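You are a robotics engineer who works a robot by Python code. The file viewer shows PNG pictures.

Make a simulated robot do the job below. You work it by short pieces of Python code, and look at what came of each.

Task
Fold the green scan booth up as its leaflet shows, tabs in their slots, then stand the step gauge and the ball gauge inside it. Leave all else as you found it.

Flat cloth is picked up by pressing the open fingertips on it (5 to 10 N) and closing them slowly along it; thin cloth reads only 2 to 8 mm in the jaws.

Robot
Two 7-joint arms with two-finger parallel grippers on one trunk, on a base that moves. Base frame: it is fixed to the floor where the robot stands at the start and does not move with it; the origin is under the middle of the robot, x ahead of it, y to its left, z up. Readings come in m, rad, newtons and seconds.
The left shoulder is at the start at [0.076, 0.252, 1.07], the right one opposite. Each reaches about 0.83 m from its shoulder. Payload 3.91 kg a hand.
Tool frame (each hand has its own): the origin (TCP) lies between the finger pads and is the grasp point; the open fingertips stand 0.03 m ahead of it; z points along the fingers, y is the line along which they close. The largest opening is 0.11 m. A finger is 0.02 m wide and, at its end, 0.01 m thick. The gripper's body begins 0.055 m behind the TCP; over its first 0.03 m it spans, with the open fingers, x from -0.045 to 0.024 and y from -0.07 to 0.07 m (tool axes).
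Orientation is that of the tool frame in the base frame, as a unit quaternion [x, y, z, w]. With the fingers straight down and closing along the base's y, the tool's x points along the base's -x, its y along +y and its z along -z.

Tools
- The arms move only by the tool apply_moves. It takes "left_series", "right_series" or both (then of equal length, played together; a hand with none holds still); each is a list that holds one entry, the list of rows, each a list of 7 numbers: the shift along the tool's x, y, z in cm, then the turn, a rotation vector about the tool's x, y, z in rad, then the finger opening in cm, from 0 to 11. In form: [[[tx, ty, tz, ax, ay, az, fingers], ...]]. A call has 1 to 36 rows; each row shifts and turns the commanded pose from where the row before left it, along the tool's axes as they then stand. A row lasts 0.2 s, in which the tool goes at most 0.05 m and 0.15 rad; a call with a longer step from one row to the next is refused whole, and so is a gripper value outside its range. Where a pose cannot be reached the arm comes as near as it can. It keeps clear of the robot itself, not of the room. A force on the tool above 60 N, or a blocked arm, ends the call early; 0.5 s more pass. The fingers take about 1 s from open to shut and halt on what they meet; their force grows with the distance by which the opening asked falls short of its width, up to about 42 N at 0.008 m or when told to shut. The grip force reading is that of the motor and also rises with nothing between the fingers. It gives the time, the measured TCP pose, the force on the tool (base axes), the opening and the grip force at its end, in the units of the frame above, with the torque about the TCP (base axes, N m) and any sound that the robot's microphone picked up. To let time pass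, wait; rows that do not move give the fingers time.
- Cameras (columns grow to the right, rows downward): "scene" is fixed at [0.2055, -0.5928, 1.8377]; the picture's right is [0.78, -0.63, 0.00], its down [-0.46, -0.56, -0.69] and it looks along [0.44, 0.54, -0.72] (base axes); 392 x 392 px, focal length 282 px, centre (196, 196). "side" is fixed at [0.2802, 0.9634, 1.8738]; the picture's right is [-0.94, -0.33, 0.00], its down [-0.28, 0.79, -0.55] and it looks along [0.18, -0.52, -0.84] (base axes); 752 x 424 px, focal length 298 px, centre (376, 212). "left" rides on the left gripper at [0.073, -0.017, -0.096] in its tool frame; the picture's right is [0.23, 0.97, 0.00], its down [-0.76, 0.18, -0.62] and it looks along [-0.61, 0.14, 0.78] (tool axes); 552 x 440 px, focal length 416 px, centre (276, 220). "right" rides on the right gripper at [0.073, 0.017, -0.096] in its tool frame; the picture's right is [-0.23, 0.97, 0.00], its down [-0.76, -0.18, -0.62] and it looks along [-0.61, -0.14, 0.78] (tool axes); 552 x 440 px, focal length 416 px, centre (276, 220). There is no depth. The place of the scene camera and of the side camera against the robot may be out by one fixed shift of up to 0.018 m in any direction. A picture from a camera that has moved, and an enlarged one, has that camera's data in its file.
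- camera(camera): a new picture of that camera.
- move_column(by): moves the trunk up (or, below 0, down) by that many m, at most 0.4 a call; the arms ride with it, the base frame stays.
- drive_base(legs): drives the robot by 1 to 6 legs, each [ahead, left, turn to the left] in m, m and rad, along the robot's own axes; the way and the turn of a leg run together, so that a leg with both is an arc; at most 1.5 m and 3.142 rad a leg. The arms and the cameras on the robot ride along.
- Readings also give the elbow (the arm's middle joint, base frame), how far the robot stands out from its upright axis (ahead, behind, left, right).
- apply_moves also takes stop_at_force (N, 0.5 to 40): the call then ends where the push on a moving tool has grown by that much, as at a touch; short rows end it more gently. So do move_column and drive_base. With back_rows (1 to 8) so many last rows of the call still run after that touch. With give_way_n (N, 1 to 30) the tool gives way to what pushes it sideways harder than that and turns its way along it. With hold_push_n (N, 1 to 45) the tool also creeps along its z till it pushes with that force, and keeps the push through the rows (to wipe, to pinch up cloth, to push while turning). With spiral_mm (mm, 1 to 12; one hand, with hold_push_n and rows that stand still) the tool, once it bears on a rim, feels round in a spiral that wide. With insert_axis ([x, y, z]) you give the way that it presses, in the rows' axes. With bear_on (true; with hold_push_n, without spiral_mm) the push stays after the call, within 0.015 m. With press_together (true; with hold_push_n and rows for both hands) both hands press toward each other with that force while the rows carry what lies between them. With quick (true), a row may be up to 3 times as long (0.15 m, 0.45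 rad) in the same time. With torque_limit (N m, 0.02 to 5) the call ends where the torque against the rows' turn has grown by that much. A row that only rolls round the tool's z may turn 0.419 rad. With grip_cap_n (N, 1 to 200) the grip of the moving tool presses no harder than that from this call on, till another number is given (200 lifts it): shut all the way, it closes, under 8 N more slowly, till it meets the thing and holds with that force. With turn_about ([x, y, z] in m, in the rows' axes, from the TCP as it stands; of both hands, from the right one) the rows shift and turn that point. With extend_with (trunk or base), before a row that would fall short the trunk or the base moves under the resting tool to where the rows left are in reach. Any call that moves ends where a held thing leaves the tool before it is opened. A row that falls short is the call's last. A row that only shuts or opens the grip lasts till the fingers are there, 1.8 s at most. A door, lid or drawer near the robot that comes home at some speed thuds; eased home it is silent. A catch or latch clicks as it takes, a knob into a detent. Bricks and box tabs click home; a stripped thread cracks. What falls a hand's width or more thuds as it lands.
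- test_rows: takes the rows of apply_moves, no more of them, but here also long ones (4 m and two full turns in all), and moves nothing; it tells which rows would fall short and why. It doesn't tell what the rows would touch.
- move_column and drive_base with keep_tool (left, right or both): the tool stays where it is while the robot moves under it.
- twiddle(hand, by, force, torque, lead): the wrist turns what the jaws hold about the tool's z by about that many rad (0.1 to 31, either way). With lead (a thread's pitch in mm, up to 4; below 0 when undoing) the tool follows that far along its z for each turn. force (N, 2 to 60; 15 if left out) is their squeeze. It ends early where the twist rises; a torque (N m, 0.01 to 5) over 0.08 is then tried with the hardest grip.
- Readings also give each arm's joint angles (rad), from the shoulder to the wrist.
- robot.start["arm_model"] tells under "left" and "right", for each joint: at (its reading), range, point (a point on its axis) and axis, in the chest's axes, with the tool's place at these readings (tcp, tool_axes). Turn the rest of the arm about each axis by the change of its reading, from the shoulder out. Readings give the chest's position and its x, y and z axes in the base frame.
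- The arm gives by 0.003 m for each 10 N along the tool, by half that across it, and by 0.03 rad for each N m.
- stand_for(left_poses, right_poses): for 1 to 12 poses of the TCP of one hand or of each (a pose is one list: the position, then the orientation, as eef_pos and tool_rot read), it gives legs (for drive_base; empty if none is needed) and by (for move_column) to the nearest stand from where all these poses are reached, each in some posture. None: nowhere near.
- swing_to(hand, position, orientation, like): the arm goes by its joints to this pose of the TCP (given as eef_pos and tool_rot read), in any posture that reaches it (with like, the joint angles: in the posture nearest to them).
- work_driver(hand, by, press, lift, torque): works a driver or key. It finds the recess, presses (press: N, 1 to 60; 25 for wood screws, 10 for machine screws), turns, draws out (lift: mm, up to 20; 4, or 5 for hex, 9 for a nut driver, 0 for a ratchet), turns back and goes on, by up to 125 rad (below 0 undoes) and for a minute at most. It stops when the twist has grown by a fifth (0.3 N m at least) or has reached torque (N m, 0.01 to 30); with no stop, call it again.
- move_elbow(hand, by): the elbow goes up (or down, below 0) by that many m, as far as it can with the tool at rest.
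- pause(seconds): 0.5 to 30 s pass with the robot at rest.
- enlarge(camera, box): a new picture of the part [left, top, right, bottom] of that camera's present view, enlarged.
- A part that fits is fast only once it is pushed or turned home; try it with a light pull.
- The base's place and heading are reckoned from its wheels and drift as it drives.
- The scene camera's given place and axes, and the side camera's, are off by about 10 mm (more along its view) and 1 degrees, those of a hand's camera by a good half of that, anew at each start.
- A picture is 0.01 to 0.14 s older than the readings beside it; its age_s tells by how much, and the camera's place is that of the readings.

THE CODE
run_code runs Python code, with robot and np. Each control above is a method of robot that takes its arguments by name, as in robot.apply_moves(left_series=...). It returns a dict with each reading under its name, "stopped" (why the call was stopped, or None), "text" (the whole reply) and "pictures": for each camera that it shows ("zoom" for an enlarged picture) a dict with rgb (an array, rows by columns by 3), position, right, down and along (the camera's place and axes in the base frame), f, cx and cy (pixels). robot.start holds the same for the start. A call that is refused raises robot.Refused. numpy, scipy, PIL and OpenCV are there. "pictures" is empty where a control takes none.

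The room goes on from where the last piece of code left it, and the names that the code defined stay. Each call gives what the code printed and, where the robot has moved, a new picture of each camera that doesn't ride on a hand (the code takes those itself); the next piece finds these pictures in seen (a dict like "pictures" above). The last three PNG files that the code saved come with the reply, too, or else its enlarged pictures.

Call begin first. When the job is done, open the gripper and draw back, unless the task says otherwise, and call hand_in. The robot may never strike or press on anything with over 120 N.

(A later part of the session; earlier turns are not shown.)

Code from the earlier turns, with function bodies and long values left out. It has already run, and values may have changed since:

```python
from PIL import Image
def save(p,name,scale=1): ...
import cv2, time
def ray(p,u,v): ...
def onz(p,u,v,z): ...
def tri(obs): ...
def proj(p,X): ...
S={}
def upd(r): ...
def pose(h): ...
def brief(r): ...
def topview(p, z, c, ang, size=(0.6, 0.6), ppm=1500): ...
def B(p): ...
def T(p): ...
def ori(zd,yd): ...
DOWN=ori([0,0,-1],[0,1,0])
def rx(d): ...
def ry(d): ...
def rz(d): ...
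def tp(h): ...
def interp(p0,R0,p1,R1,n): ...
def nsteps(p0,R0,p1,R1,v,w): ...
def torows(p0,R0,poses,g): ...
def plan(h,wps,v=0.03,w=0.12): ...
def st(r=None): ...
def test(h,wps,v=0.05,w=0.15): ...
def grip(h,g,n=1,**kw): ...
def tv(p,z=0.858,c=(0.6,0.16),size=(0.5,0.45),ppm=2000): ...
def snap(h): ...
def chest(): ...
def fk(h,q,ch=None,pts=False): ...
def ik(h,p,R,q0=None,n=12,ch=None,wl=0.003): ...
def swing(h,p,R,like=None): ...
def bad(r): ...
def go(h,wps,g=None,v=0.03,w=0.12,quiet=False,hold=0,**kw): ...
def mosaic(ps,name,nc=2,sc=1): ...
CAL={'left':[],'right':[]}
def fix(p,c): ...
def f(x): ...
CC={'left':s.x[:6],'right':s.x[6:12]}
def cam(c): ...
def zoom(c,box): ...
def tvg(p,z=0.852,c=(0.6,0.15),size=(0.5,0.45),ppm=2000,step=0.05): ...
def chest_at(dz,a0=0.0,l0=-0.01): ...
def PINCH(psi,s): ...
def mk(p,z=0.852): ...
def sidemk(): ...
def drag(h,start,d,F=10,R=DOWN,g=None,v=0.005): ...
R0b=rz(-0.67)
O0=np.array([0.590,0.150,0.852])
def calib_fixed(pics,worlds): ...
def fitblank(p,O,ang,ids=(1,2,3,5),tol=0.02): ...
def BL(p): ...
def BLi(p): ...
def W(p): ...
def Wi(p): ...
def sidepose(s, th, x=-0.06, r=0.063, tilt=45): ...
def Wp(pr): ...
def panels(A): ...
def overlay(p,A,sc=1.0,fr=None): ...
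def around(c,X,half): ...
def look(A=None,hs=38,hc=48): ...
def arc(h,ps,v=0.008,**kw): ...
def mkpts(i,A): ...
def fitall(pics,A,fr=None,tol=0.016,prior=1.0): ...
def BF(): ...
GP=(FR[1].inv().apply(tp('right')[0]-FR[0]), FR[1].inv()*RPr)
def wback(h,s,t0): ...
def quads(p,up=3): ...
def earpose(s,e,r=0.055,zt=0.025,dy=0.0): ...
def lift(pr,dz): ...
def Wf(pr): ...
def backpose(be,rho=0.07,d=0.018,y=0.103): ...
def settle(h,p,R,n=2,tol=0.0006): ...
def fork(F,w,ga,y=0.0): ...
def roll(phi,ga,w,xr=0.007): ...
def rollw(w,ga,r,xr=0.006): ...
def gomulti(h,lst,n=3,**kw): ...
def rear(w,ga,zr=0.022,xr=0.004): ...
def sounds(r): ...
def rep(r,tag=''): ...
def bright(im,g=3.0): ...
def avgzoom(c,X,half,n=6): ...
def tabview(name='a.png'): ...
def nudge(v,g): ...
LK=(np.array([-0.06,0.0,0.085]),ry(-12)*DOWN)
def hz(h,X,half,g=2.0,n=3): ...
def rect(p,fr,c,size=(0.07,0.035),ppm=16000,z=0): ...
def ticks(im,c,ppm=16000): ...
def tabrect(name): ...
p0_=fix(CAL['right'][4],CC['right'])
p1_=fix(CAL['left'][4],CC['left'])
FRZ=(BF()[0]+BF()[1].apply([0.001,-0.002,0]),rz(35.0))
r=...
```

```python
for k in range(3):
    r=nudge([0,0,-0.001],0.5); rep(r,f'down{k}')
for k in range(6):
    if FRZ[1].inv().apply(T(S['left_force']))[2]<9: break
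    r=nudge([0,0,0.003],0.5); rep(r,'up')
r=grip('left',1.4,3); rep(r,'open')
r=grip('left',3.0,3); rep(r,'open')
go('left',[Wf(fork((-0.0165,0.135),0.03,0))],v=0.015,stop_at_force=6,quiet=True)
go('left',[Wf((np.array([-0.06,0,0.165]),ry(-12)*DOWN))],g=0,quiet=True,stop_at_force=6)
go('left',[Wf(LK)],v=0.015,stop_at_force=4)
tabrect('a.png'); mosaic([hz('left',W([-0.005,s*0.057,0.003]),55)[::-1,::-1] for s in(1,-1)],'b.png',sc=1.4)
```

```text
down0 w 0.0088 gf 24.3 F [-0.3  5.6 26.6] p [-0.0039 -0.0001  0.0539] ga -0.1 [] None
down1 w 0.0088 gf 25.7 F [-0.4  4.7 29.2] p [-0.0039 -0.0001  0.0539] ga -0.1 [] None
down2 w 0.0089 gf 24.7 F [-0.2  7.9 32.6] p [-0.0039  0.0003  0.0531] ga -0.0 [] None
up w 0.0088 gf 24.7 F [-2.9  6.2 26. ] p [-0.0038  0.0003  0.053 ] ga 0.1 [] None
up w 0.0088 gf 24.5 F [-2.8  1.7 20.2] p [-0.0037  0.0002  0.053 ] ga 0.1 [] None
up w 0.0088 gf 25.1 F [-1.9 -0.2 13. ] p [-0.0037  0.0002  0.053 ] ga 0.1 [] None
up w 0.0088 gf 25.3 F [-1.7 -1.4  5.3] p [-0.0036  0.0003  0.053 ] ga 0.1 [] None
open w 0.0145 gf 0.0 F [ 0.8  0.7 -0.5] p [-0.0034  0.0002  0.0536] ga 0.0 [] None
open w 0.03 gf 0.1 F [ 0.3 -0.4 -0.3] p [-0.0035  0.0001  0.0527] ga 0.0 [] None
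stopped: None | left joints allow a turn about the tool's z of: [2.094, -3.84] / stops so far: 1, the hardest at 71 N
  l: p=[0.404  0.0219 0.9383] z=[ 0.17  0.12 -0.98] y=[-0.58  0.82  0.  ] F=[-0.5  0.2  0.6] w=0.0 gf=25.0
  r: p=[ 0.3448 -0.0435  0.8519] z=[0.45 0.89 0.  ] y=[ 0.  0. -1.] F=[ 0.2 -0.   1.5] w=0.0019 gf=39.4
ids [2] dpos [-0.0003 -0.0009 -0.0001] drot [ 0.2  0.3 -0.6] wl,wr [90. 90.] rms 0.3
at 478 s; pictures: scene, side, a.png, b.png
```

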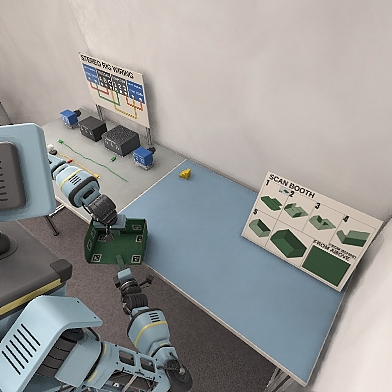

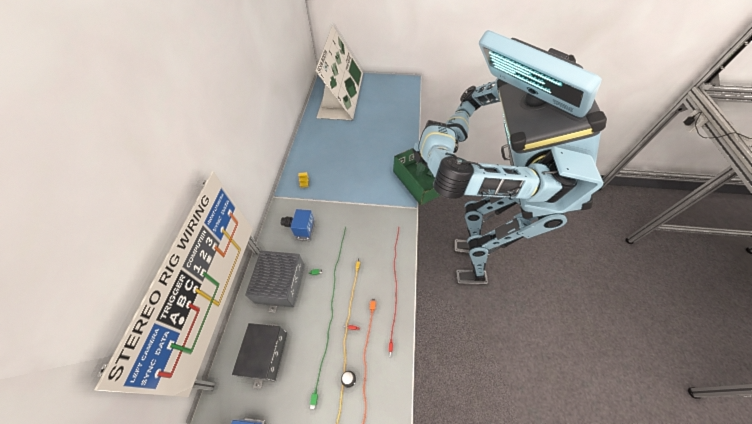

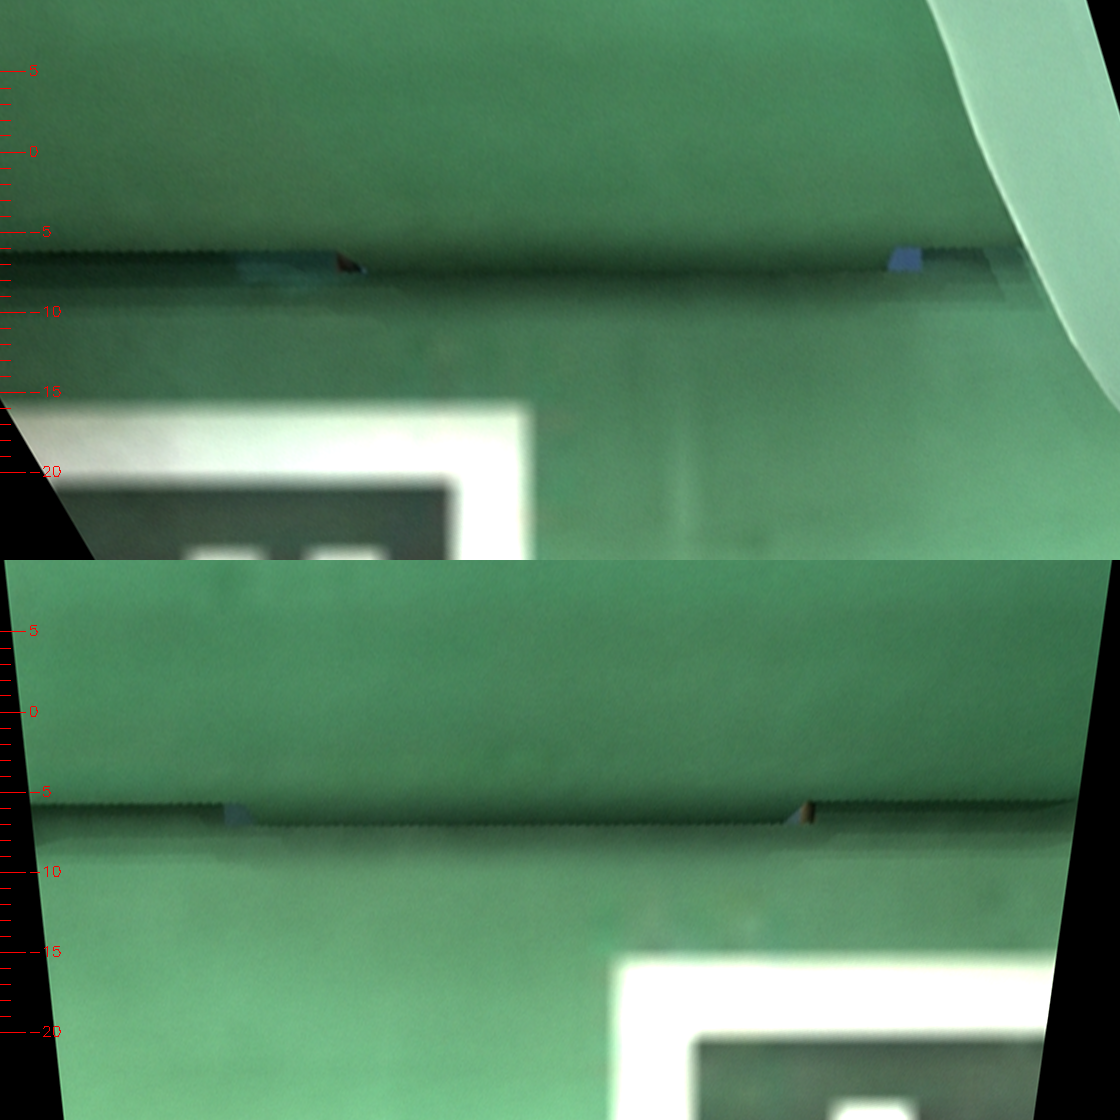

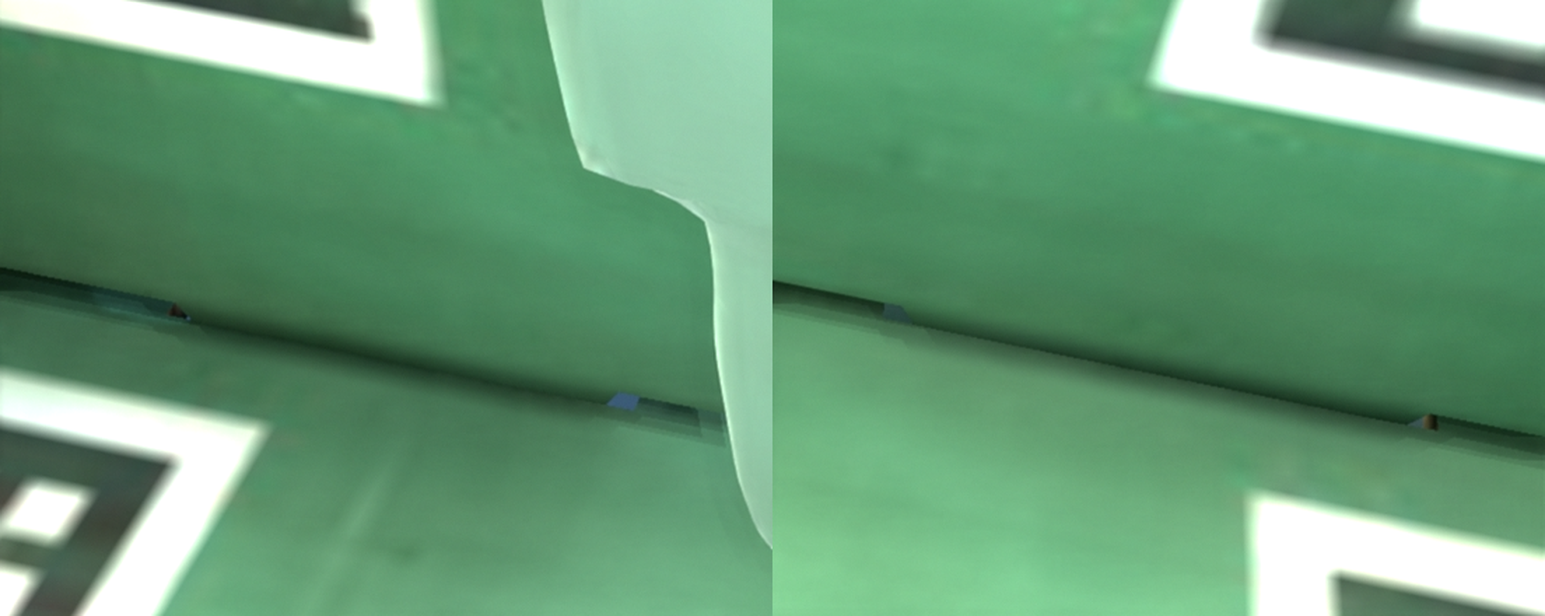

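```python
go('left',[Wf((np.array([-0.06,0,0.15]),DOWN)),Wf((np.array([-0.012,0,0.14]),DOWN))],quiet=True,stop_at_force=5); settle('left',*Wf((np.array([-0.012,0,0.14]),DOWN)))
r=go('left',[Wf((np.array([-0.012,0,0.12]),DOWN))],v=0.002,stop_at_force=3,quiet=True); rep(r,'touch')
for k in range(12):
    r=nudge([0,0,-0.001],0); rep(r,f'down{k}')
    if FRZ[1].inv().apply(T(S['left_force']))[2]>20: break
p=tabview('c.png')
r=nudge([0,0,0.03],0); rep(r,'up')
go('left',[Wf((np.array([-0.06,0,0.155]),ry(-12)*DOWN))],g=0,quiet=True,stop_at_force=6)
go('left',[Wf(LK)],v=0.015,stop_at_force=4)
tabrect('a.png')
```

```text
stopped: stopped in row 10 (left hand): the force on the tool changed by as much as was asked; the commanded pose now lies on the row's line, as far along as the tool got | left joints allow a turn about the tool's z of: [1.745, -4.538] / stops so far: 1, the hardest at 71 N / stopped in row 10 (left hand): the force on the tool changed by as much as was asked; the commanded pose now lies on the row's line, as far along as the tool got
  l: p=[0.4417 0.0511 0.9779] z=[-0. -0. -1.] y=[-0.57  0.82  0.  ] F=[0.4 0.6 0.2] w=0.0 gf=25.0
  r: p=[ 0.3447 -0.0436  0.8521] z=[ 0.45  0.89 -0.  ] y=[-0. -0. -1.] F=[ 0.2 -0.   1.3] w=0.0019 gf=39.1
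touch w 0.0 gf 25.0 F [0.7 0.3 0.2] p [-0.0132  0.0019  0.1254] ga 0.1 [] stopped in row 10 (left hand): the force on the tool changed by as much as was asked; the commanded pose now lies on the row's line, as far along as the tool got
down0 w 0.0 gf 24.5 F [ 0.8 -0.3  2.1] p [-0.0131  0.0018  0.1253] ga 0.1 [] None
down1 w 0.0 gf 24.5 F [-0.  -0.1  5.1] p [-0.0131  0.0018  0.1252] ga 0.1 [] None
down2 w 0.0 gf 24.8 F [0.3 0.1 6. ] p [-0.0132  0.0017  0.1251] ga 0.0 [] None
down3 w 0.0 gf 24.5 F [-0.1  0.2  8.9] p [-0.0133  0.0018  0.125 ] ga 0.0 [] None
down4 w 0.0 gf 24.8 F [-2.4  0.9 10.7] p [-0.0131  0.0018  0.125 ] ga 0.0 [] None
down5 w 0.0 gf 24.7 F [-1.9  1.5 12.1] p [-0.0131  0.0018  0.1249] ga 0.0 [] None
down6 w 0.0 gf 24.4 F [ 0.1  1.1 13.4] p [-0.0121  0.0015  0.1238] ga -0.1 [] None
down7 w 0.0 gf 24.8 F [-3.2  2.5 17. ] p [-0.012   0.0015  0.1238] ga -0.1 [] None
down8 w 0.0 gf 24.8 F [-1.2  2.8 17.4] p [-0.012   0.0015  0.1238] ga -0.0 [] None
down9 w 0.0 gf 24.5 F [-1.   4.5 18.5] p [-0.0121  0.0014  0.1236] ga -0.1 [] None
down10 w 0.0 gf 25.2 F [-0.2  4.6 21.6] p [-0.0123  0.0014  0.1234] ga -0.3 [] None
up w 0.0 gf 24.8 F [ 0.6 -0.   0.2] p [-0.0134  0.0005  0.1436] ga 0.1 [] None
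stopped: None | left joints allow a turn about the tool's z of: [2.094, -3.84] / stops so far: 1, the hardest at 71 N
  l: p=[0.4038 0.0242 0.9359] z=[ 0.17  0.11 -0.98] y=[-0.57  0.82 -0.  ] F=[ 0.2 -0.4 -0.3] w=0.0 gf=24.7
  r: p=[ 0.3448 -0.0435  0.8521] z=[ 0.45  0.89 -0.  ] y=[-0. -0. -1.] F=[ 0.8  0.7 -0.7] w=0.0019 gf=39.4
ids [2] dpos [ 0.0005 -0.0012  0.0001] drot [ 0.2  0.3 -0.7] wl,wr [90. 90.] rms 0.37
at 502 s; pictures: scene, side, c.png, a.png
```

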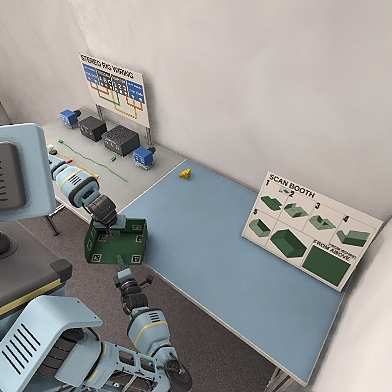

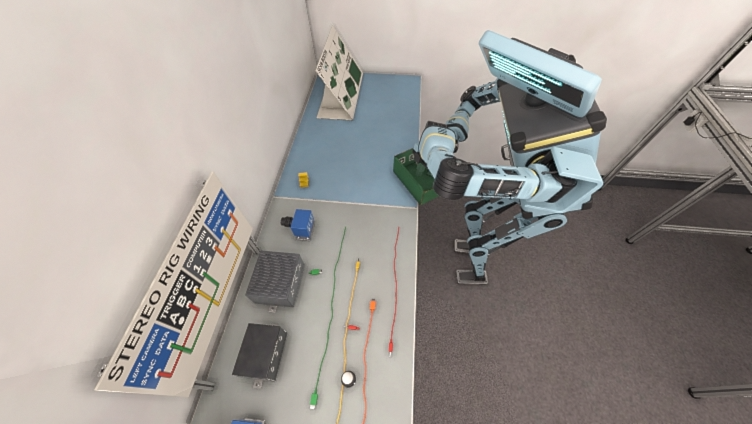

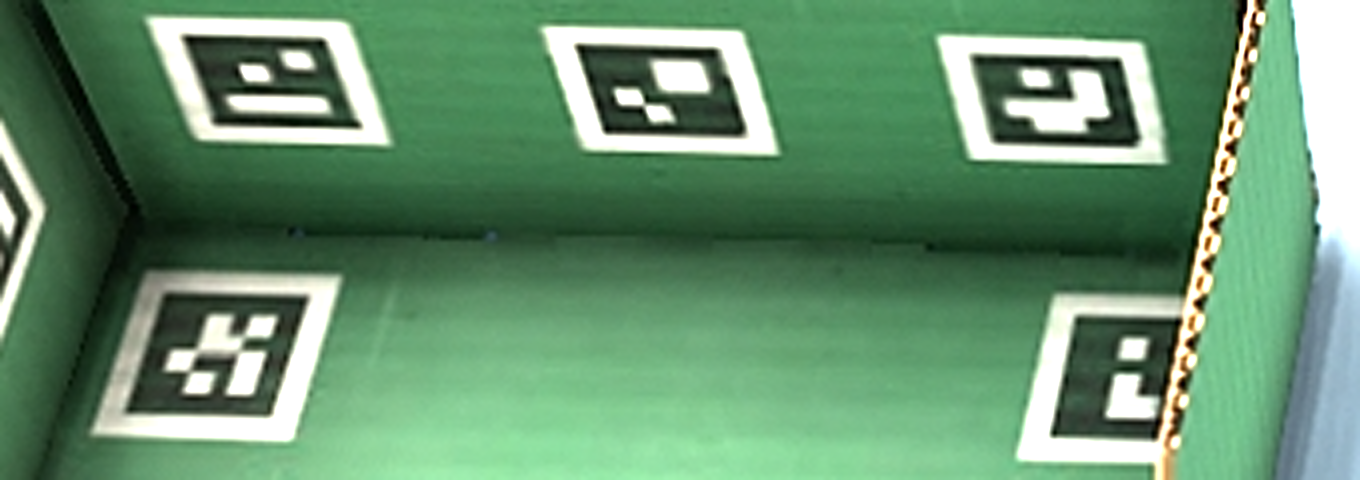

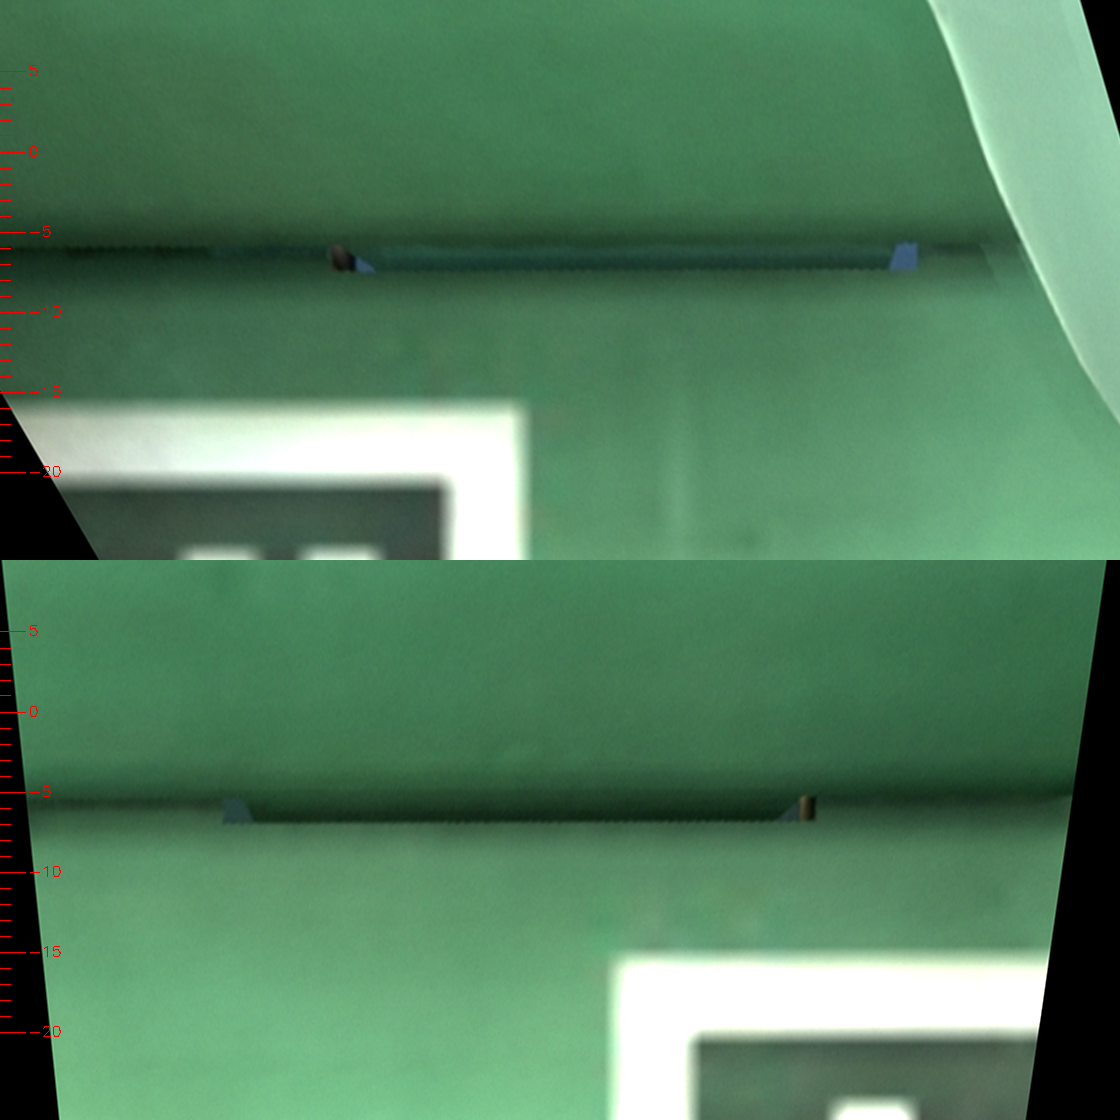

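```python
go('left',[Wf((np.array([-0.06,0,0.18]),DOWN))],quiet=True,stop_at_force=6)
go('left',[([0.45,0.10,1.06],rz(90)*DOWN)],g=4,quiet=True)
p,R=tp('right'); RF=GP[1]; PF=np.array([0.350,0.0,0.8515])
test('right',[(p+[-0.005,0,0.012],R),(PF+[-0.005,0,0.012],RF),(PF,RF),(PF-RF.apply([0,0,0.07]),RF)])
r=go('right',[(p+[-0.005,0,0.012],R),(PF+[-0.005,0,0.012],RF)],v=0.005,w=0.04,stop_at_force=5)
if not bad(r): r=go('right',[(PF,RF)],v=0.003,stop_at_force=4,hold=2)
print(BF()[0],BF()[1].as_euler('xyz',degrees=True))
a,b=look()
```

```text
every row is in reach
stopped: None | right joints allow a turn about the tool's z of: [3.316, -3.665] / stops so far: 1, the hardest at 71 N
  l: p=[0.4501 0.0984 1.0604] z=[-0.  0. -1.] y=[-1.    0.01  0.  ] F=[-0.4  1.1 -0.1] w=0.0401 gf=0.0
  r: p=[ 0.3443 -0.0003  0.8624] z=[0.88 0.47 0.  ] y=[-0.  0. -1.] F=[-0.2 -0.3 -1.3] w=0.0019 gf=39.1
stopped: None | right joints allow a turn about the tool's z of: [3.491, -3.665] / stops so far: 1, the hardest at 71 N
  l: p=[0.4501 0.0982 1.0604] z=[-0.  0. -1.] y=[-1.    0.01  0.  ] F=[ 1.  -0.5  0.4] w=0.0401 gf=0.0
  r: p=[ 0.351  -0.0004  0.8524] z=[ 0.89  0.46 -0.  ] y=[-0.   -0.01 -1.  ] F=[-0.   0.3 -0.3] w=0.0019 gf=38.7
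[0.4972 0.0205 0.8535] [-0.2914  0.0204 -0.3996]
at 514 s; pictures: scene, side, s1.png, s2.png
```

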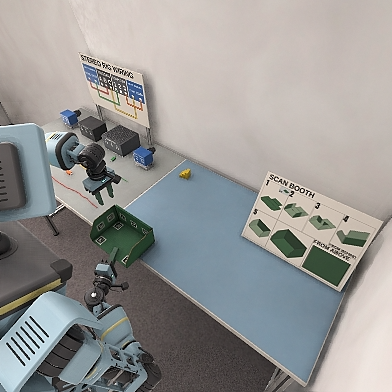

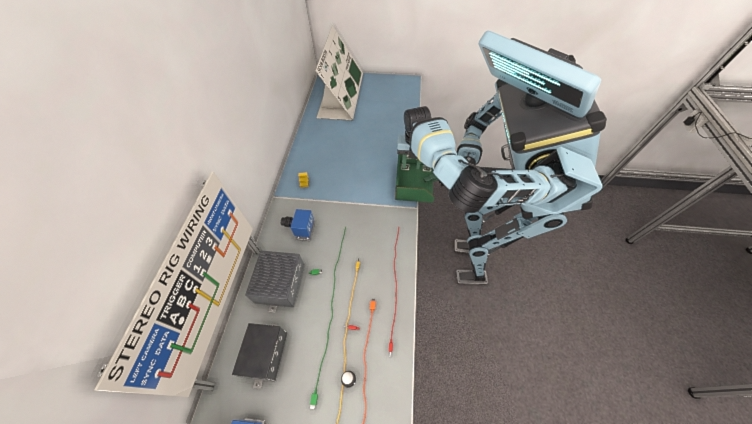

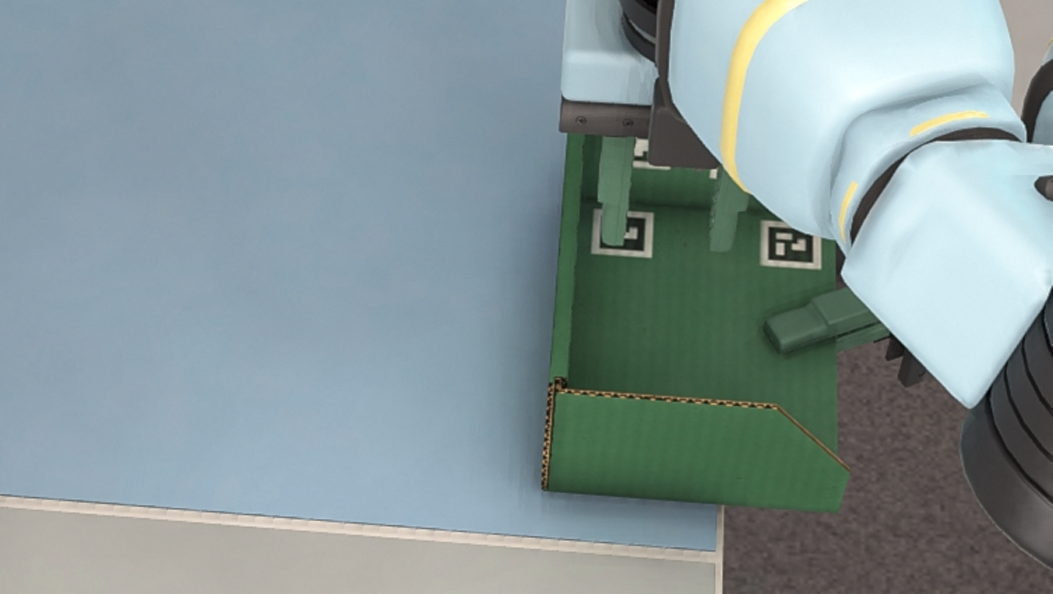

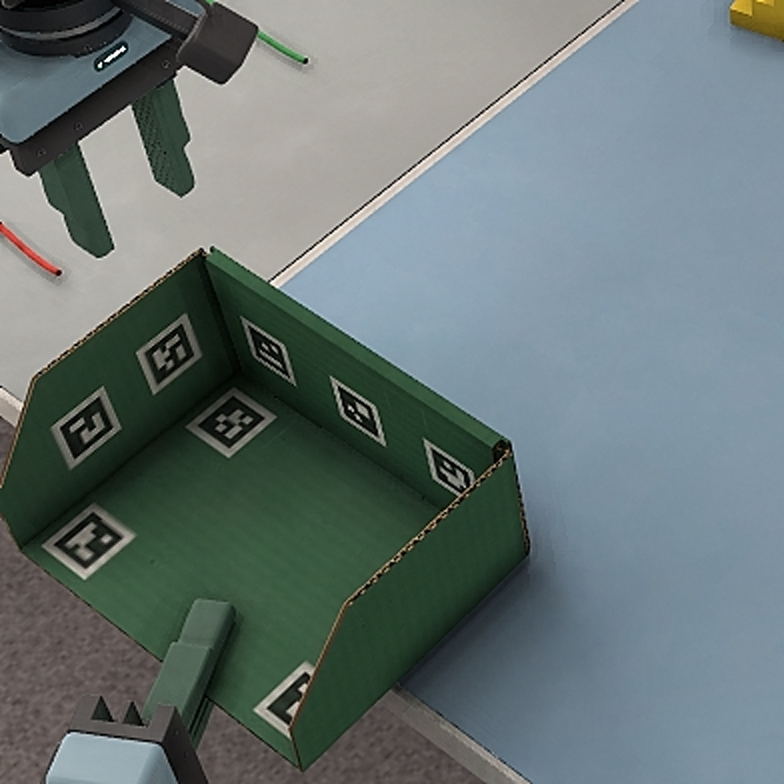

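```python
FRZ=(BF()[0]+[0.001,-0.002,0],rz(-0.5)); FRZ[0][2]=0.8525
fk0=fork((-0.017,0.028),0.03,0,y=0.01)
go('left',[Wf(lift(fk0,0.10))],g=3,quiet=True); settle('left',*Wf(lift(fk0,0.10)))
r=go('left',[Wf(fk0)],v=0.015,stop_at_force=4,quiet=True); rep(r,'in')
r=grip('left',1.4,3); rep(r,'near')
grip('right',4,3); FR=FRZ; HOLD=None
p,R=tp('right'); go('right',[(p-R.apply([0,0,0.07]),R),(p-R.apply([0,0,0.07])+[0,-0.12,0.0],R)],v=0.015,stop_at_force=6)
p,R=tp('left'); test('left',[(p+[0.10,0,0],R),(p+[0.10,0,0.09],R)])
```

```text
in w 0.0298 gf 0.0 F [ 0.3 -0.4  0.8] p [-0.0004  0.0096  0.06  ] ga -0.0 [] None
near w 0.0142 gf 0.3 F [-0.1 -0.2  0.3] p [-0.0003  0.0095  0.0599] ga -0.0 [] None
stopped: None | right joints allow a turn about the tool's z of: [2.793, -3.316] / stops so far: 1, the hardest at 71 N
  l: p=[0.4963 0.0292 0.9121] z=[ 0.  0. -1.] y=[-1.    0.01  0.  ] F=[-0.4 -0.1 -0.4] w=0.0141 gf=0.0
  r: p=[ 0.2889 -0.1523  0.8536] z=[ 0.89  0.47 -0.  ] y=[-0.   -0.01 -1.  ] F=[ 0.3 -0.2  0.3] w=0.04 gf=0.0
every row is in reach
at 531 s; pictures: scene, side
```

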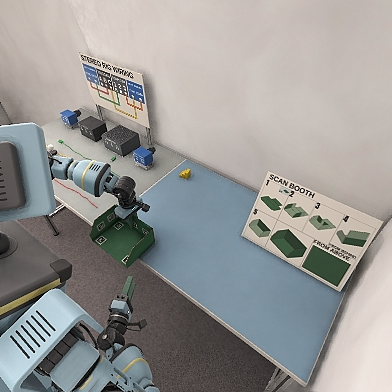

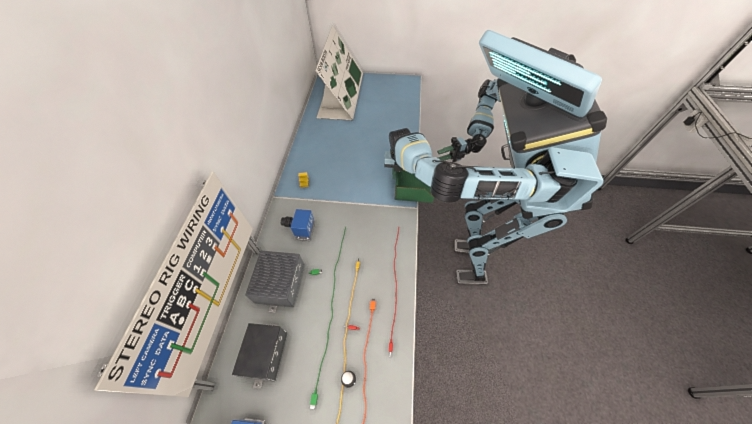

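```python
p,R=tp('left')
r=go('left',[(p+[0.105,0,0],R)],v=0.005,stop_at_force=6)
r=go('left',[(p+[0.102,0,0],R)],quiet=True)
grip('left',3,3)
go('left',[(p+[0.102,0,0.10],R),([0.48,0.22,1.10],rz(30)*DOWN)],v=0.02,stop_at_force=6)
FR=(FRZ[0]+[0.102,0,0],FRZ[1])
a,b=look(); FR,wl,wr=fitall([a,b],dict(wl=90,wr=90)); print(FR[0],FR[1].as_euler('xyz',degrees=True))
s1=around('side',np.array([0.89,0.07,0.87]),14);s2=around('scene',np.array([0.89,0.07,0.87]),16)
mosaic([s1,s2],'a.png')
```

```text
stopped: None | left joints allow a turn about the tool's z of: [2.094, -3.84] / stops so far: 1, the hardest at 71 N
  l: p=[0.6011 0.0266 0.9131] z=[-0.  0. -1.] y=[-1.    0.01  0.  ] F=[-0.   0.2 -0.1] w=0.0141 gf=0.1
  r: p=[ 0.289  -0.1522  0.8536] z=[ 0.89  0.46 -0.  ] y=[-0.   -0.01 -1.  ] F=[ 0.3 -0.2  0.8] w=0.04 gf=0.0
stopped: None | left joints allow a turn about the tool's z of: [1.222, -4.887] / stops so far: 1, the hardest at 71 N
  l: p=[0.4809 0.2211 1.1001] z=[ 0.   -0.01 -1.  ] y=[-0.5   0.87 -0.01] F=[-0.2 -0.5  0.1] w=0.0305 gf=0.1
  r: p=[ 0.29   -0.1528  0.852 ] z=[ 0.89  0.47 -0.  ] y=[-0.   -0.01 -1.  ] F=[ 0.9 -0.3 -0.2] w=0.04 gf=0.1
ids [6, 2] dpos [-0.0001 -0.0014  0.0006] drot [ 0.2 -0.4 -1.3] wl,wr [90.  88.5] rms 0.77
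[0.6    0.0171 0.8531] [ 0.1642 -0.3751 -1.8311]
at 551 s; pictures: scene, side, s1.png, s2.png, a.png
```

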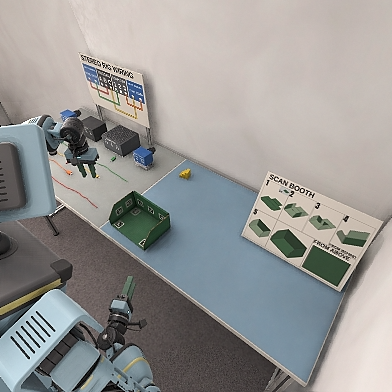

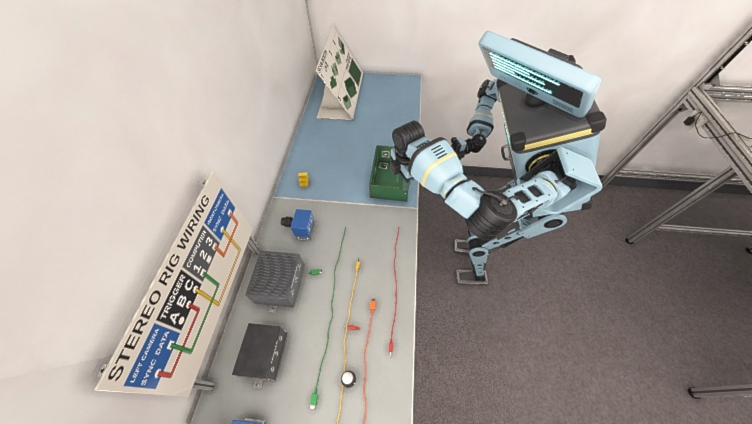

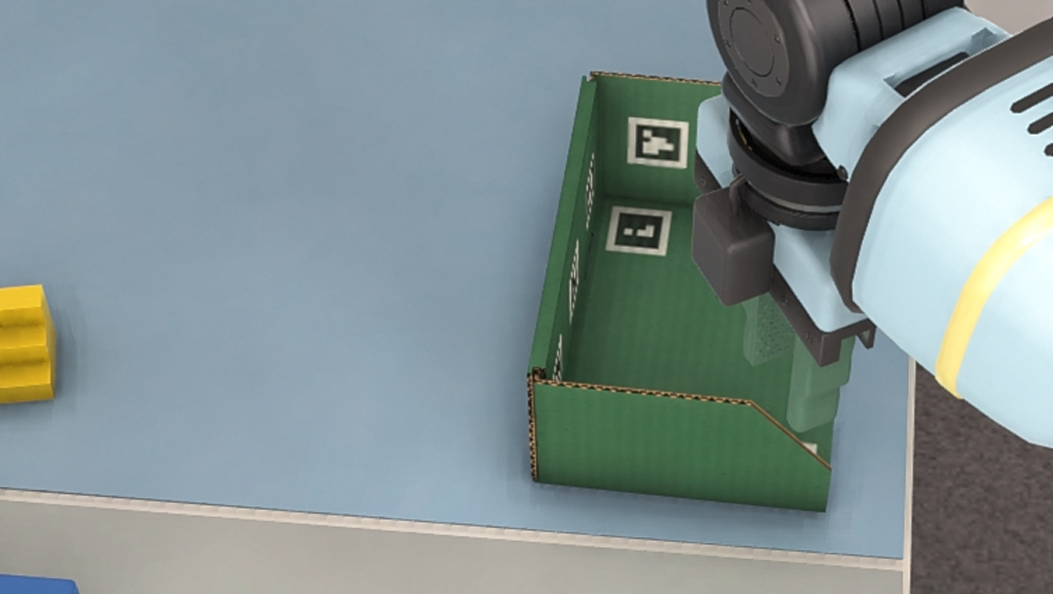

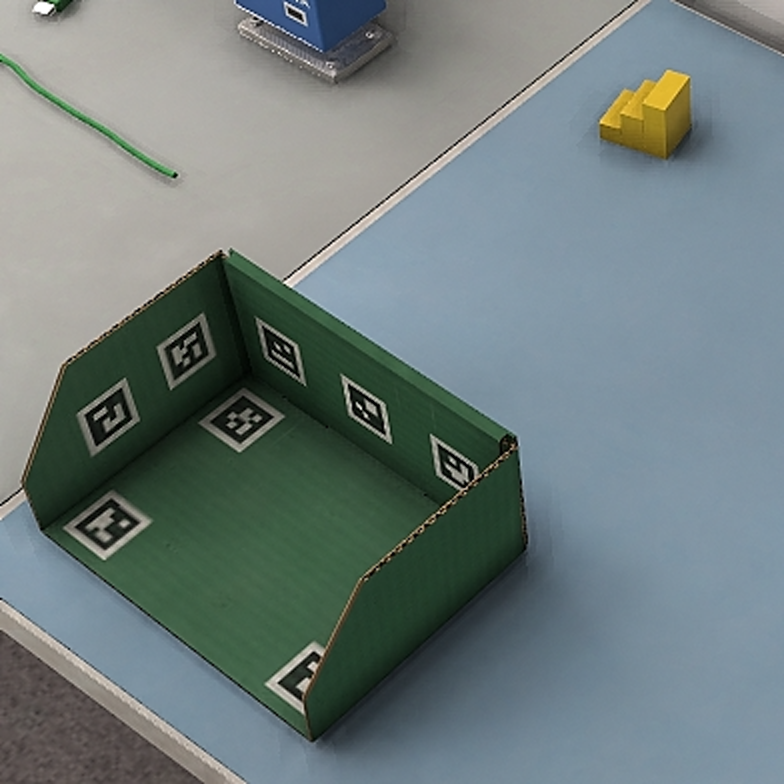

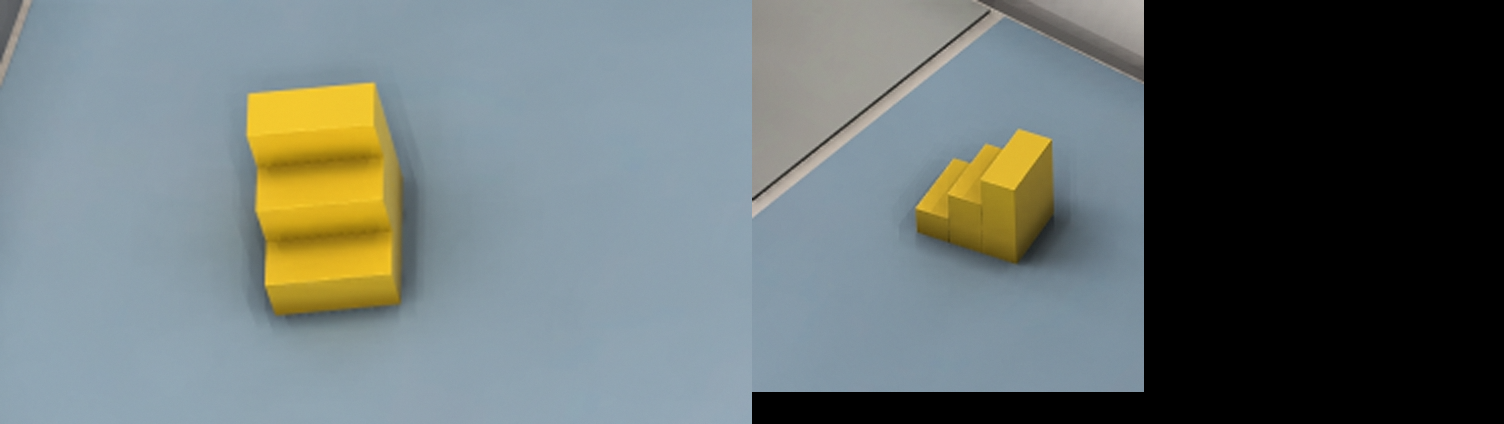

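```python
for n,(a_,b_) in dict(topFR=((374,83),(263,190)),topBR=((247,94),(300,139)),topFL=((377,125),(229,180)),botFL=((400,302),(166,233))).items():
    X,e=tri([(s1,*a_),(s2,*b_)]);print(n,T(X),e)
sd=cam('side')
for n,(u,v) in dict(back2=(275,198),back3=(300,128)).items(): print(n,T(onz(sd,u,v,0.85)))
s3=around('side',np.array([0.59,0.80,0.87]),18);s4=around('scene',np.array([0.59,0.80,0.87]),14)
mosaic([s3,s4],'a.png')
print(T(list(S['robot x, y, heading'][:2])+[0]),S['stands out'])
```

```text
topFR [0.8934 0.0365 0.8908] [0.0005, 0.0005]
topBR [0.9289 0.0436 0.8909] [0.0008, 0.0008]
topFL [0.8896 0.0518 0.8908] [0.0002, 0.0002]
botFL [0.8844 0.0832 0.8486] [0.0008, 0.0008]
back2 [1.0166 0.1538 0.85  ]
back3 [ 1.0064 -0.2901  0.85  ]
[-0.0419 -0.0144  0.    ] [0.573, 0.287, 0.527, 0.583]
at 551 s; pictures: a.png
```

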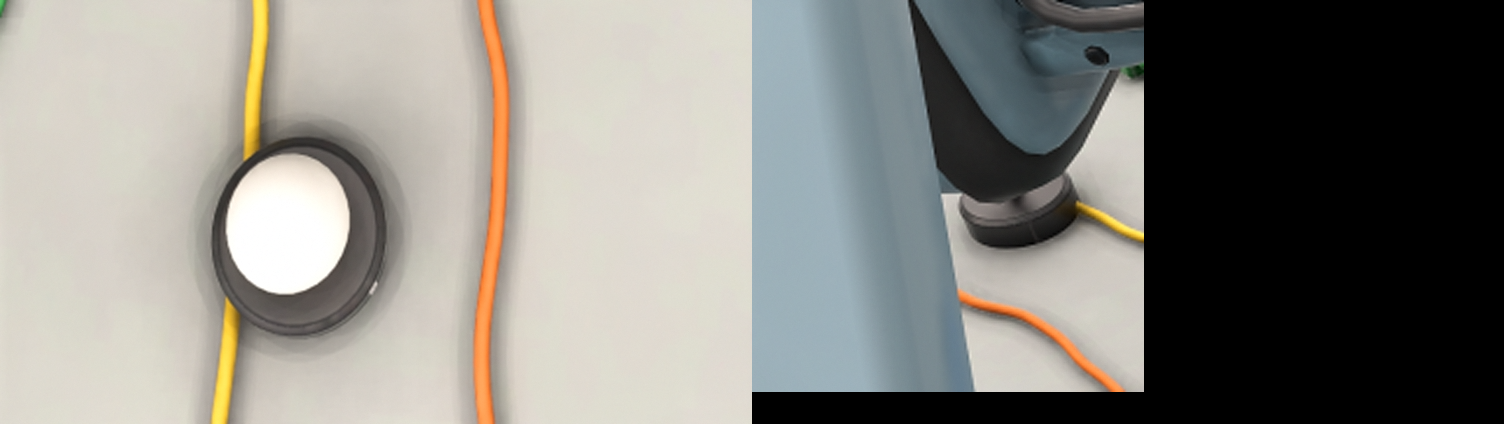

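```python
p,R=tp('right')
r=go('right',[([0.28,-0.25,0.95],R)],quiet=True)
m,q,e=ik('right',np.array([0.33,-0.30,1.03]),DOWN,q0=[1.76,0.47,-1.75,1.56,-1.63,1.36,-2.04])[0]; print(m,q,e)
test('right',[(np.array([0.33,-0.30,1.03]),rz(90)*DOWN)])
r=go('right',[([0.33,-0.30,1.03],rz(90)*DOWN)],stop_at_force=8); print(S['right_joint angles'])
go('left',[([0.38,0.43,1.08],rz(90)*DOWN)],g=8); print(S['left_joint angles'],S['stands out'])
sd=cam('side')
for n,(u,v) in dict(rackfoot1=(598,187),rackfoot2=(628,240),rackfoot3=(690,394),toeL=(457,277),toeR=(456,245),heelL=(486,277),wall=(520,177)).items(): print(n,T(onz(sd,u,v,0.0)))
```

```text
stopped: None | right hand out of reach, approached as far as the arm can: row 4 (row 4: joint 4 at its end (1 is at the shoulder); short by 0.024 m and 0.0 rad) / right joints allow a turn about the tool's z of: [2.618, -3.316] / stops so far: 1, the hardest at 71 N
  l: p=[0.481 0.221 1.1  ] z=[ 0.   -0.01 -1.  ] y=[-0.5   0.87 -0.01] F=[ 0.6  0.5 -0.3] w=0.0305 gf=0.1
  r: p=[ 0.283  -0.215   0.9137] z=[0.89 0.46 0.  ] y=[ 0.01 -0.   -1.  ] F=[ 0.5 -0.8  1. ] w=0.04 gf=0.2
0.2264121114386488 [ 2.2126  1.1767 -1.5241  2.2869 -1.3675  1.6903 -2.0162] 3.208909746272423e-05
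right hand would fall short: row 1 (row 1: joint 4 at its end (1 is at the shoulder); short by 0.151 m and 1.623 rad; another posture of the arm reaches the last pose; with extend_with the robot looks for a place from which the rows are in reach)
stopped: None | right hand out of reach, approached as far as the arm can: row 1 (row 1: joint 4 at its end (1 is at the shoulder); short by 0.01 m and 0.105 rad) / right joints allow a turn about the tool's z of: [2.618, -3.316] / stops so far: 1, the hardest at 71 N
  l: p=[0.481  0.2209 1.1001] z=[ 0.   -0.01 -1.  ] y=[-0.5   0.87 -0.01] F=[-0.1  0.2  0.1] w=0.0305 gf=0.1
  r: p=[ 0.2837 -0.2158  0.9122] z=[0.89 0.46 0.  ] y=[ 0.01 -0.   -1.  ] F=[ 0.  -0.8 -0.2] w=0.04 gf=0.1
[0.553, 1.299, -1.269, 2.51, -1.415, -0.909, 0.4]
stopped: None | left joints allow a turn about the tool's z of: [1.92, -4.014] / stops so far: 1, the hardest at 71 N
  l: p=[0.3802 0.43   1.0798] z=[ 0.  0. -1.] y=[-1. -0. -0.] F=[-0.   1.1 -0.4] w=0.0804 gf=0.0
  r: p=[ 0.2836 -0.2158  0.9123] z=[0.89 0.46 0.  ] y=[ 0.01 -0.   -1.  ] F=[ 0.3 -0.1  0.3] w=0.04 gf=0.0
[2.482, 1.358, -1.726, 1.885, -1.388, 1.819, -1.028] [0.477, 0.287, 0.638, 0.63]
rackfoot1 [-1.1122 -0.732  -0.    ]
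rackfoot2 [-1.1672 -0.2597  0.    ]
rackfoot3 [-1.1415  0.675   0.    ]
toeL [0.0551 0.1088 0.    ]
toeR [ 0.0458 -0.1283  0.    ]
heelL [-0.1352  0.0942  0.    ]
wall [-0.5157 -0.7918  0.    ]
at 555 s; pictures: scene, side
```

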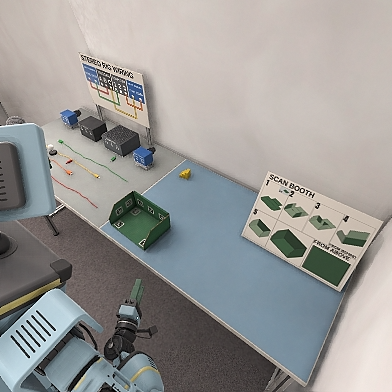

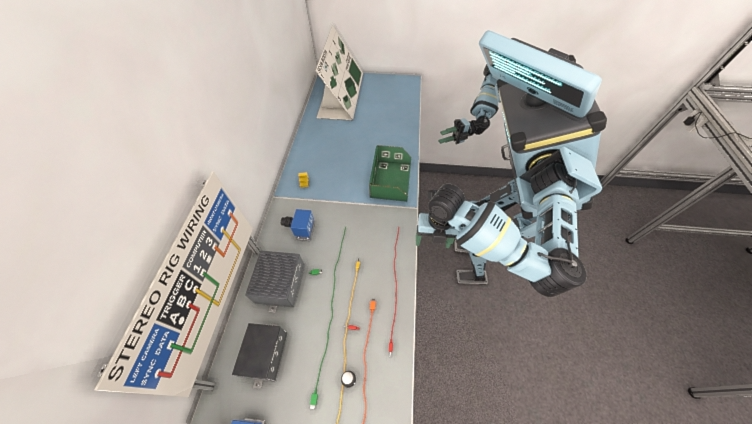

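```python
p,R=tp('right'); R2=rz(20)*ry(-30)*rz(70)*DOWN
test('right',[(np.array([0.36,-0.19,0.95]),R),(np.array([0.40,-0.18,1.03]),R2)])
r=go('right',[([0.36,-0.19,0.95],R),([0.40,-0.18,1.03],R2)],stop_at_force=8); print(S['right_joint angles'],T(S['right_elbow']),S['stands out'])
if not bad(r):
    r=upd(robot.drive_base(legs=[[0,0,-0.70],[0.125,0.07,0]])); st(r); print(T(list(S['robot x, y, heading'][:2])+[0]),S['robot x, y, heading'])
    print(fk('left',S['left_joint angles'],pts=True)[1])
    ax=np.radians(11.2);RS=rz(90+11.2)*DOWN; PS=np.array([0.9075,0.058,0.883])
    test('left',[(PS+[-0.1,0,0.15],RS),(PS+[0,0,0.07],RS),(PS,RS)])
```

```text
right hand would fall short: row 2 (row 2: joint 4 at its end (1 is at the shoulder); short by 0.087 m and 1.1 rad; another posture of the arm reaches the last pose; with extend_with the robot looks for a place from which the rows are in reach)
stopped: None | right hand out of reach, approached as far as the arm can: row 4 (row 4: joint 4 at its end (1 is at the shoulder); short by 0.006 m and 0.07 rad) / right joints allow a turn about the tool's z of: [5.236, -3.316] / stops so far: 1, the hardest at 71 N
  l: p=[0.3806 0.4296 1.0798] z=[ 0.  0. -1.] y=[-1.  0. -0.] F=[0.3 0.  0. ] w=0.0804 gf=0.1
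  r: p=[ 0.3607 -0.1907  0.9508] z=[ 0.89  0.46 -0.04] y=[-0.04 -0.01 -1.  ] F=[-0.2 -0.1  0.3] w=0.04 gf=0.1
[0.798, 1.175, -1.145, 2.512, -0.867, -0.801, 0.099] [ 0.0827 -0.5649  1.0061] [0.478, 0.287, 0.638, 0.616]
at 560 s; pictures: scene, side
```

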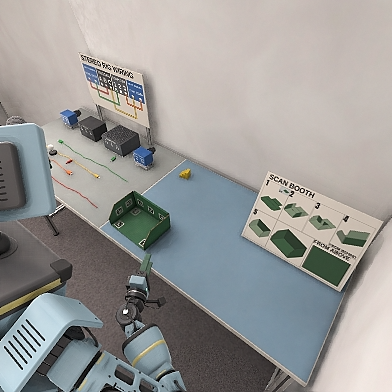

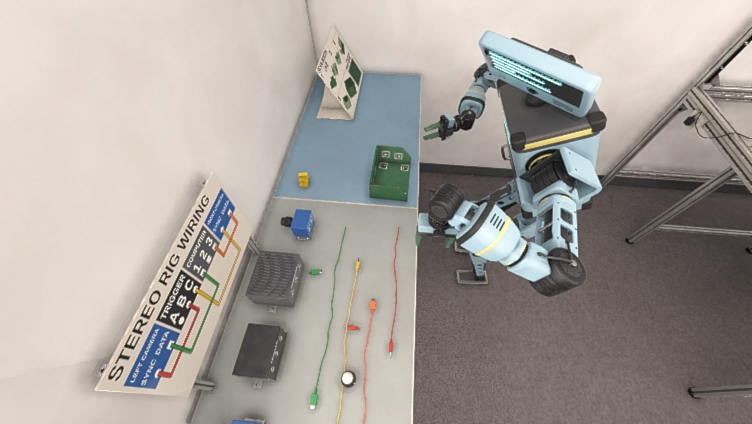

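```python
p,R=tp('right'); R2=rz(118)*DOWN
wp=[(np.array([0.45,-0.20,0.975]),R),(np.array([0.45,-0.20,1.03]),R2),(np.array([0.37,-0.20,1.04]),R2)]
t=test('right',wp)
if 'every row' in t['text']:
    r=go('right',wp,stop_at_force=8); print(S['right_joint angles'],T(S['right_elbow']),S['stands out'])
```

```text
every row is in reach
stopped: None | right joints allow a turn about the tool's z of: [3.665, -2.269] / stops so far: 1, the hardest at 71 N
  l: p=[0.3804 0.4296 1.0798] z=[ 0.  0. -1.] y=[-1.  0. -0.] F=[ 0.3 -0.7 -0.1] w=0.0804 gf=0.2
  r: p=[ 0.3703 -0.2017  1.0385] z=[ 0.  0. -1.] y=[-0.88 -0.47 -0.  ] F=[-0.4  0.2 -0.4] w=0.04 gf=0.1
[2.032, 0.806, -1.333, 2.124, 1.71, -1.775, -0.721] [ 0.269  -0.4868  1.161 ] [0.478, 0.286, 0.638, 0.542]
at 570 s; pictures: scene, side
```

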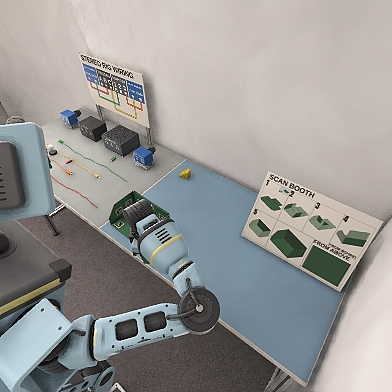

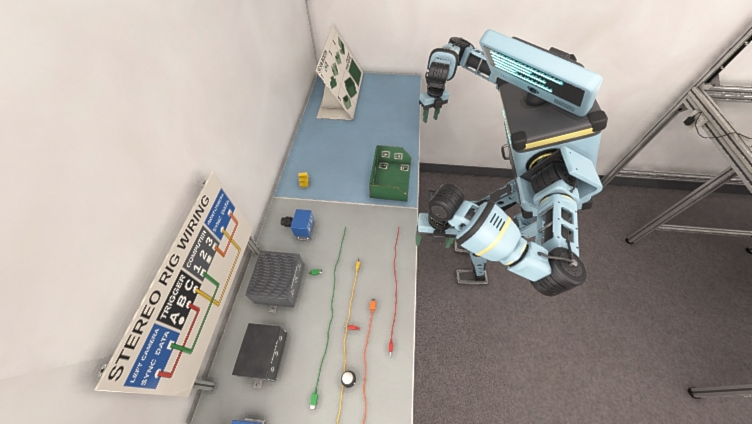

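```python
r=upd(robot.drive_base(legs=[[0,0,-0.70],[0.130,0.07,0]])); st(r); print(T(list(S['robot x, y, heading'][:2])+[0]),S['robot x, y, heading'])
print(fk('left',S['left_joint angles'],pts=True)[1])
RS=rz(90+11.2)*DOWN; PS=np.array([0.9075,0.058,0.883])
test('left',[(PS+[-0.1,0,0.15],RS),(PS+[0,0,0.08],RS),(PS,RS)])
```

```text
stopped: None | stops so far: 1, the hardest at 71 N
  l: p=[0.7118 0.028  1.0804] z=[ 0.01  0.   -1.  ] y=[-0.77  0.64 -0.  ] F=[ 0.6 -0.5  0. ] w=0.0804 gf=0.0
  r: p=[ 0.3024 -0.4516  1.0389] z=[ 0. -0. -1.] y=[-0.98  0.21 -0.  ] F=[ 0.   0.  -0.7] w=0.04 gf=0.0
[ 0.1063 -0.0456  0.    ] [0.1141, -0.0189, -0.447]
[0.3116 0.1103 1.1506]
every row is in reach
at 574 s; pictures: scene, side
```

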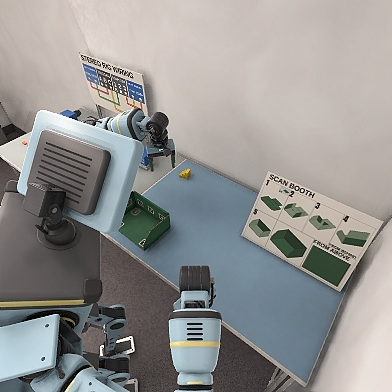

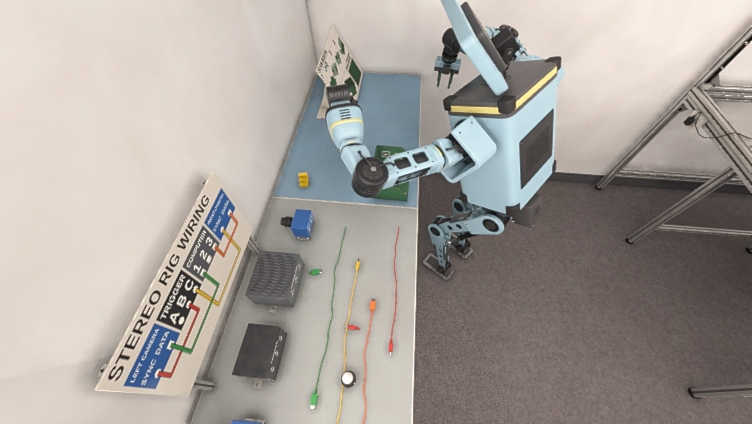

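```python
r=go('left',[(PS+[-0.10,0,0.15],RS)],g=7,quiet=True)
r=go('left',[(PS+[-0.015,0,0.085],RS)],v=0.015,stop_at_force=5); print(S['left_joint angles'])
def steps_model(c,ang):
    Rg=rz(ang);out=[]
    for k,hh in enumerate((0.042,0.028,0.014)):
        y0=-0.024+0.016*k
        out.append(np.array([c[0],c[1],0.849])+Rg.apply(np.array([[-.018,y0,hh],[.018,y0,hh],[.018,y0+.016,hh],[-.018,y0+.016,hh]])))
    out.append(np.array([c[0],c[1],0.849])+Rg.apply(np.array([[-.018,-.024,0],[.018,-.024,0],[.018,.024,0],[-.018,.024,0]])))
    return out
def draw(p,polys,sc=1.6):
    im=cv2.resize(p['rgb'],None,fx=sc,fy=sc,interpolation=cv2.INTER_CUBIC)
    for poly in polys:
        pts=np.array([proj(p,B(x)) for x in poly])*sc-0.5;cv2.polylines(im,[(pts*16).astype('i4')],True,(255,40,200),1,cv2.LINE_AA,4)
    return im
c=cam('left'); Image.fromarray(draw(c,steps_model((0.9065,0.0634),11.2),2)).save('a.png')
```

```text
stopped: None | left joints allow a turn about the tool's z of: [2.269, -3.665] / stops so far: 1, the hardest at 71 N
  l: p=[0.8902 0.0587 0.9693] z=[-0. -0. -1.] y=[-0.98 -0.19  0.  ] F=[-0.3  0.5 -0.2] w=0.0702 gf=0.1
  r: p=[ 0.3043 -0.452   1.0378] z=[ 0. -0. -1.] y=[-0.98  0.21 -0.  ] F=[ 0.6  0.8 -0.5] w=0.04 gf=0.0
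[2.14, 1.105, -1.78, 1.072, -1.471, 1.518, -0.73]
at 580 s; pictures: scene, side, a.png
```

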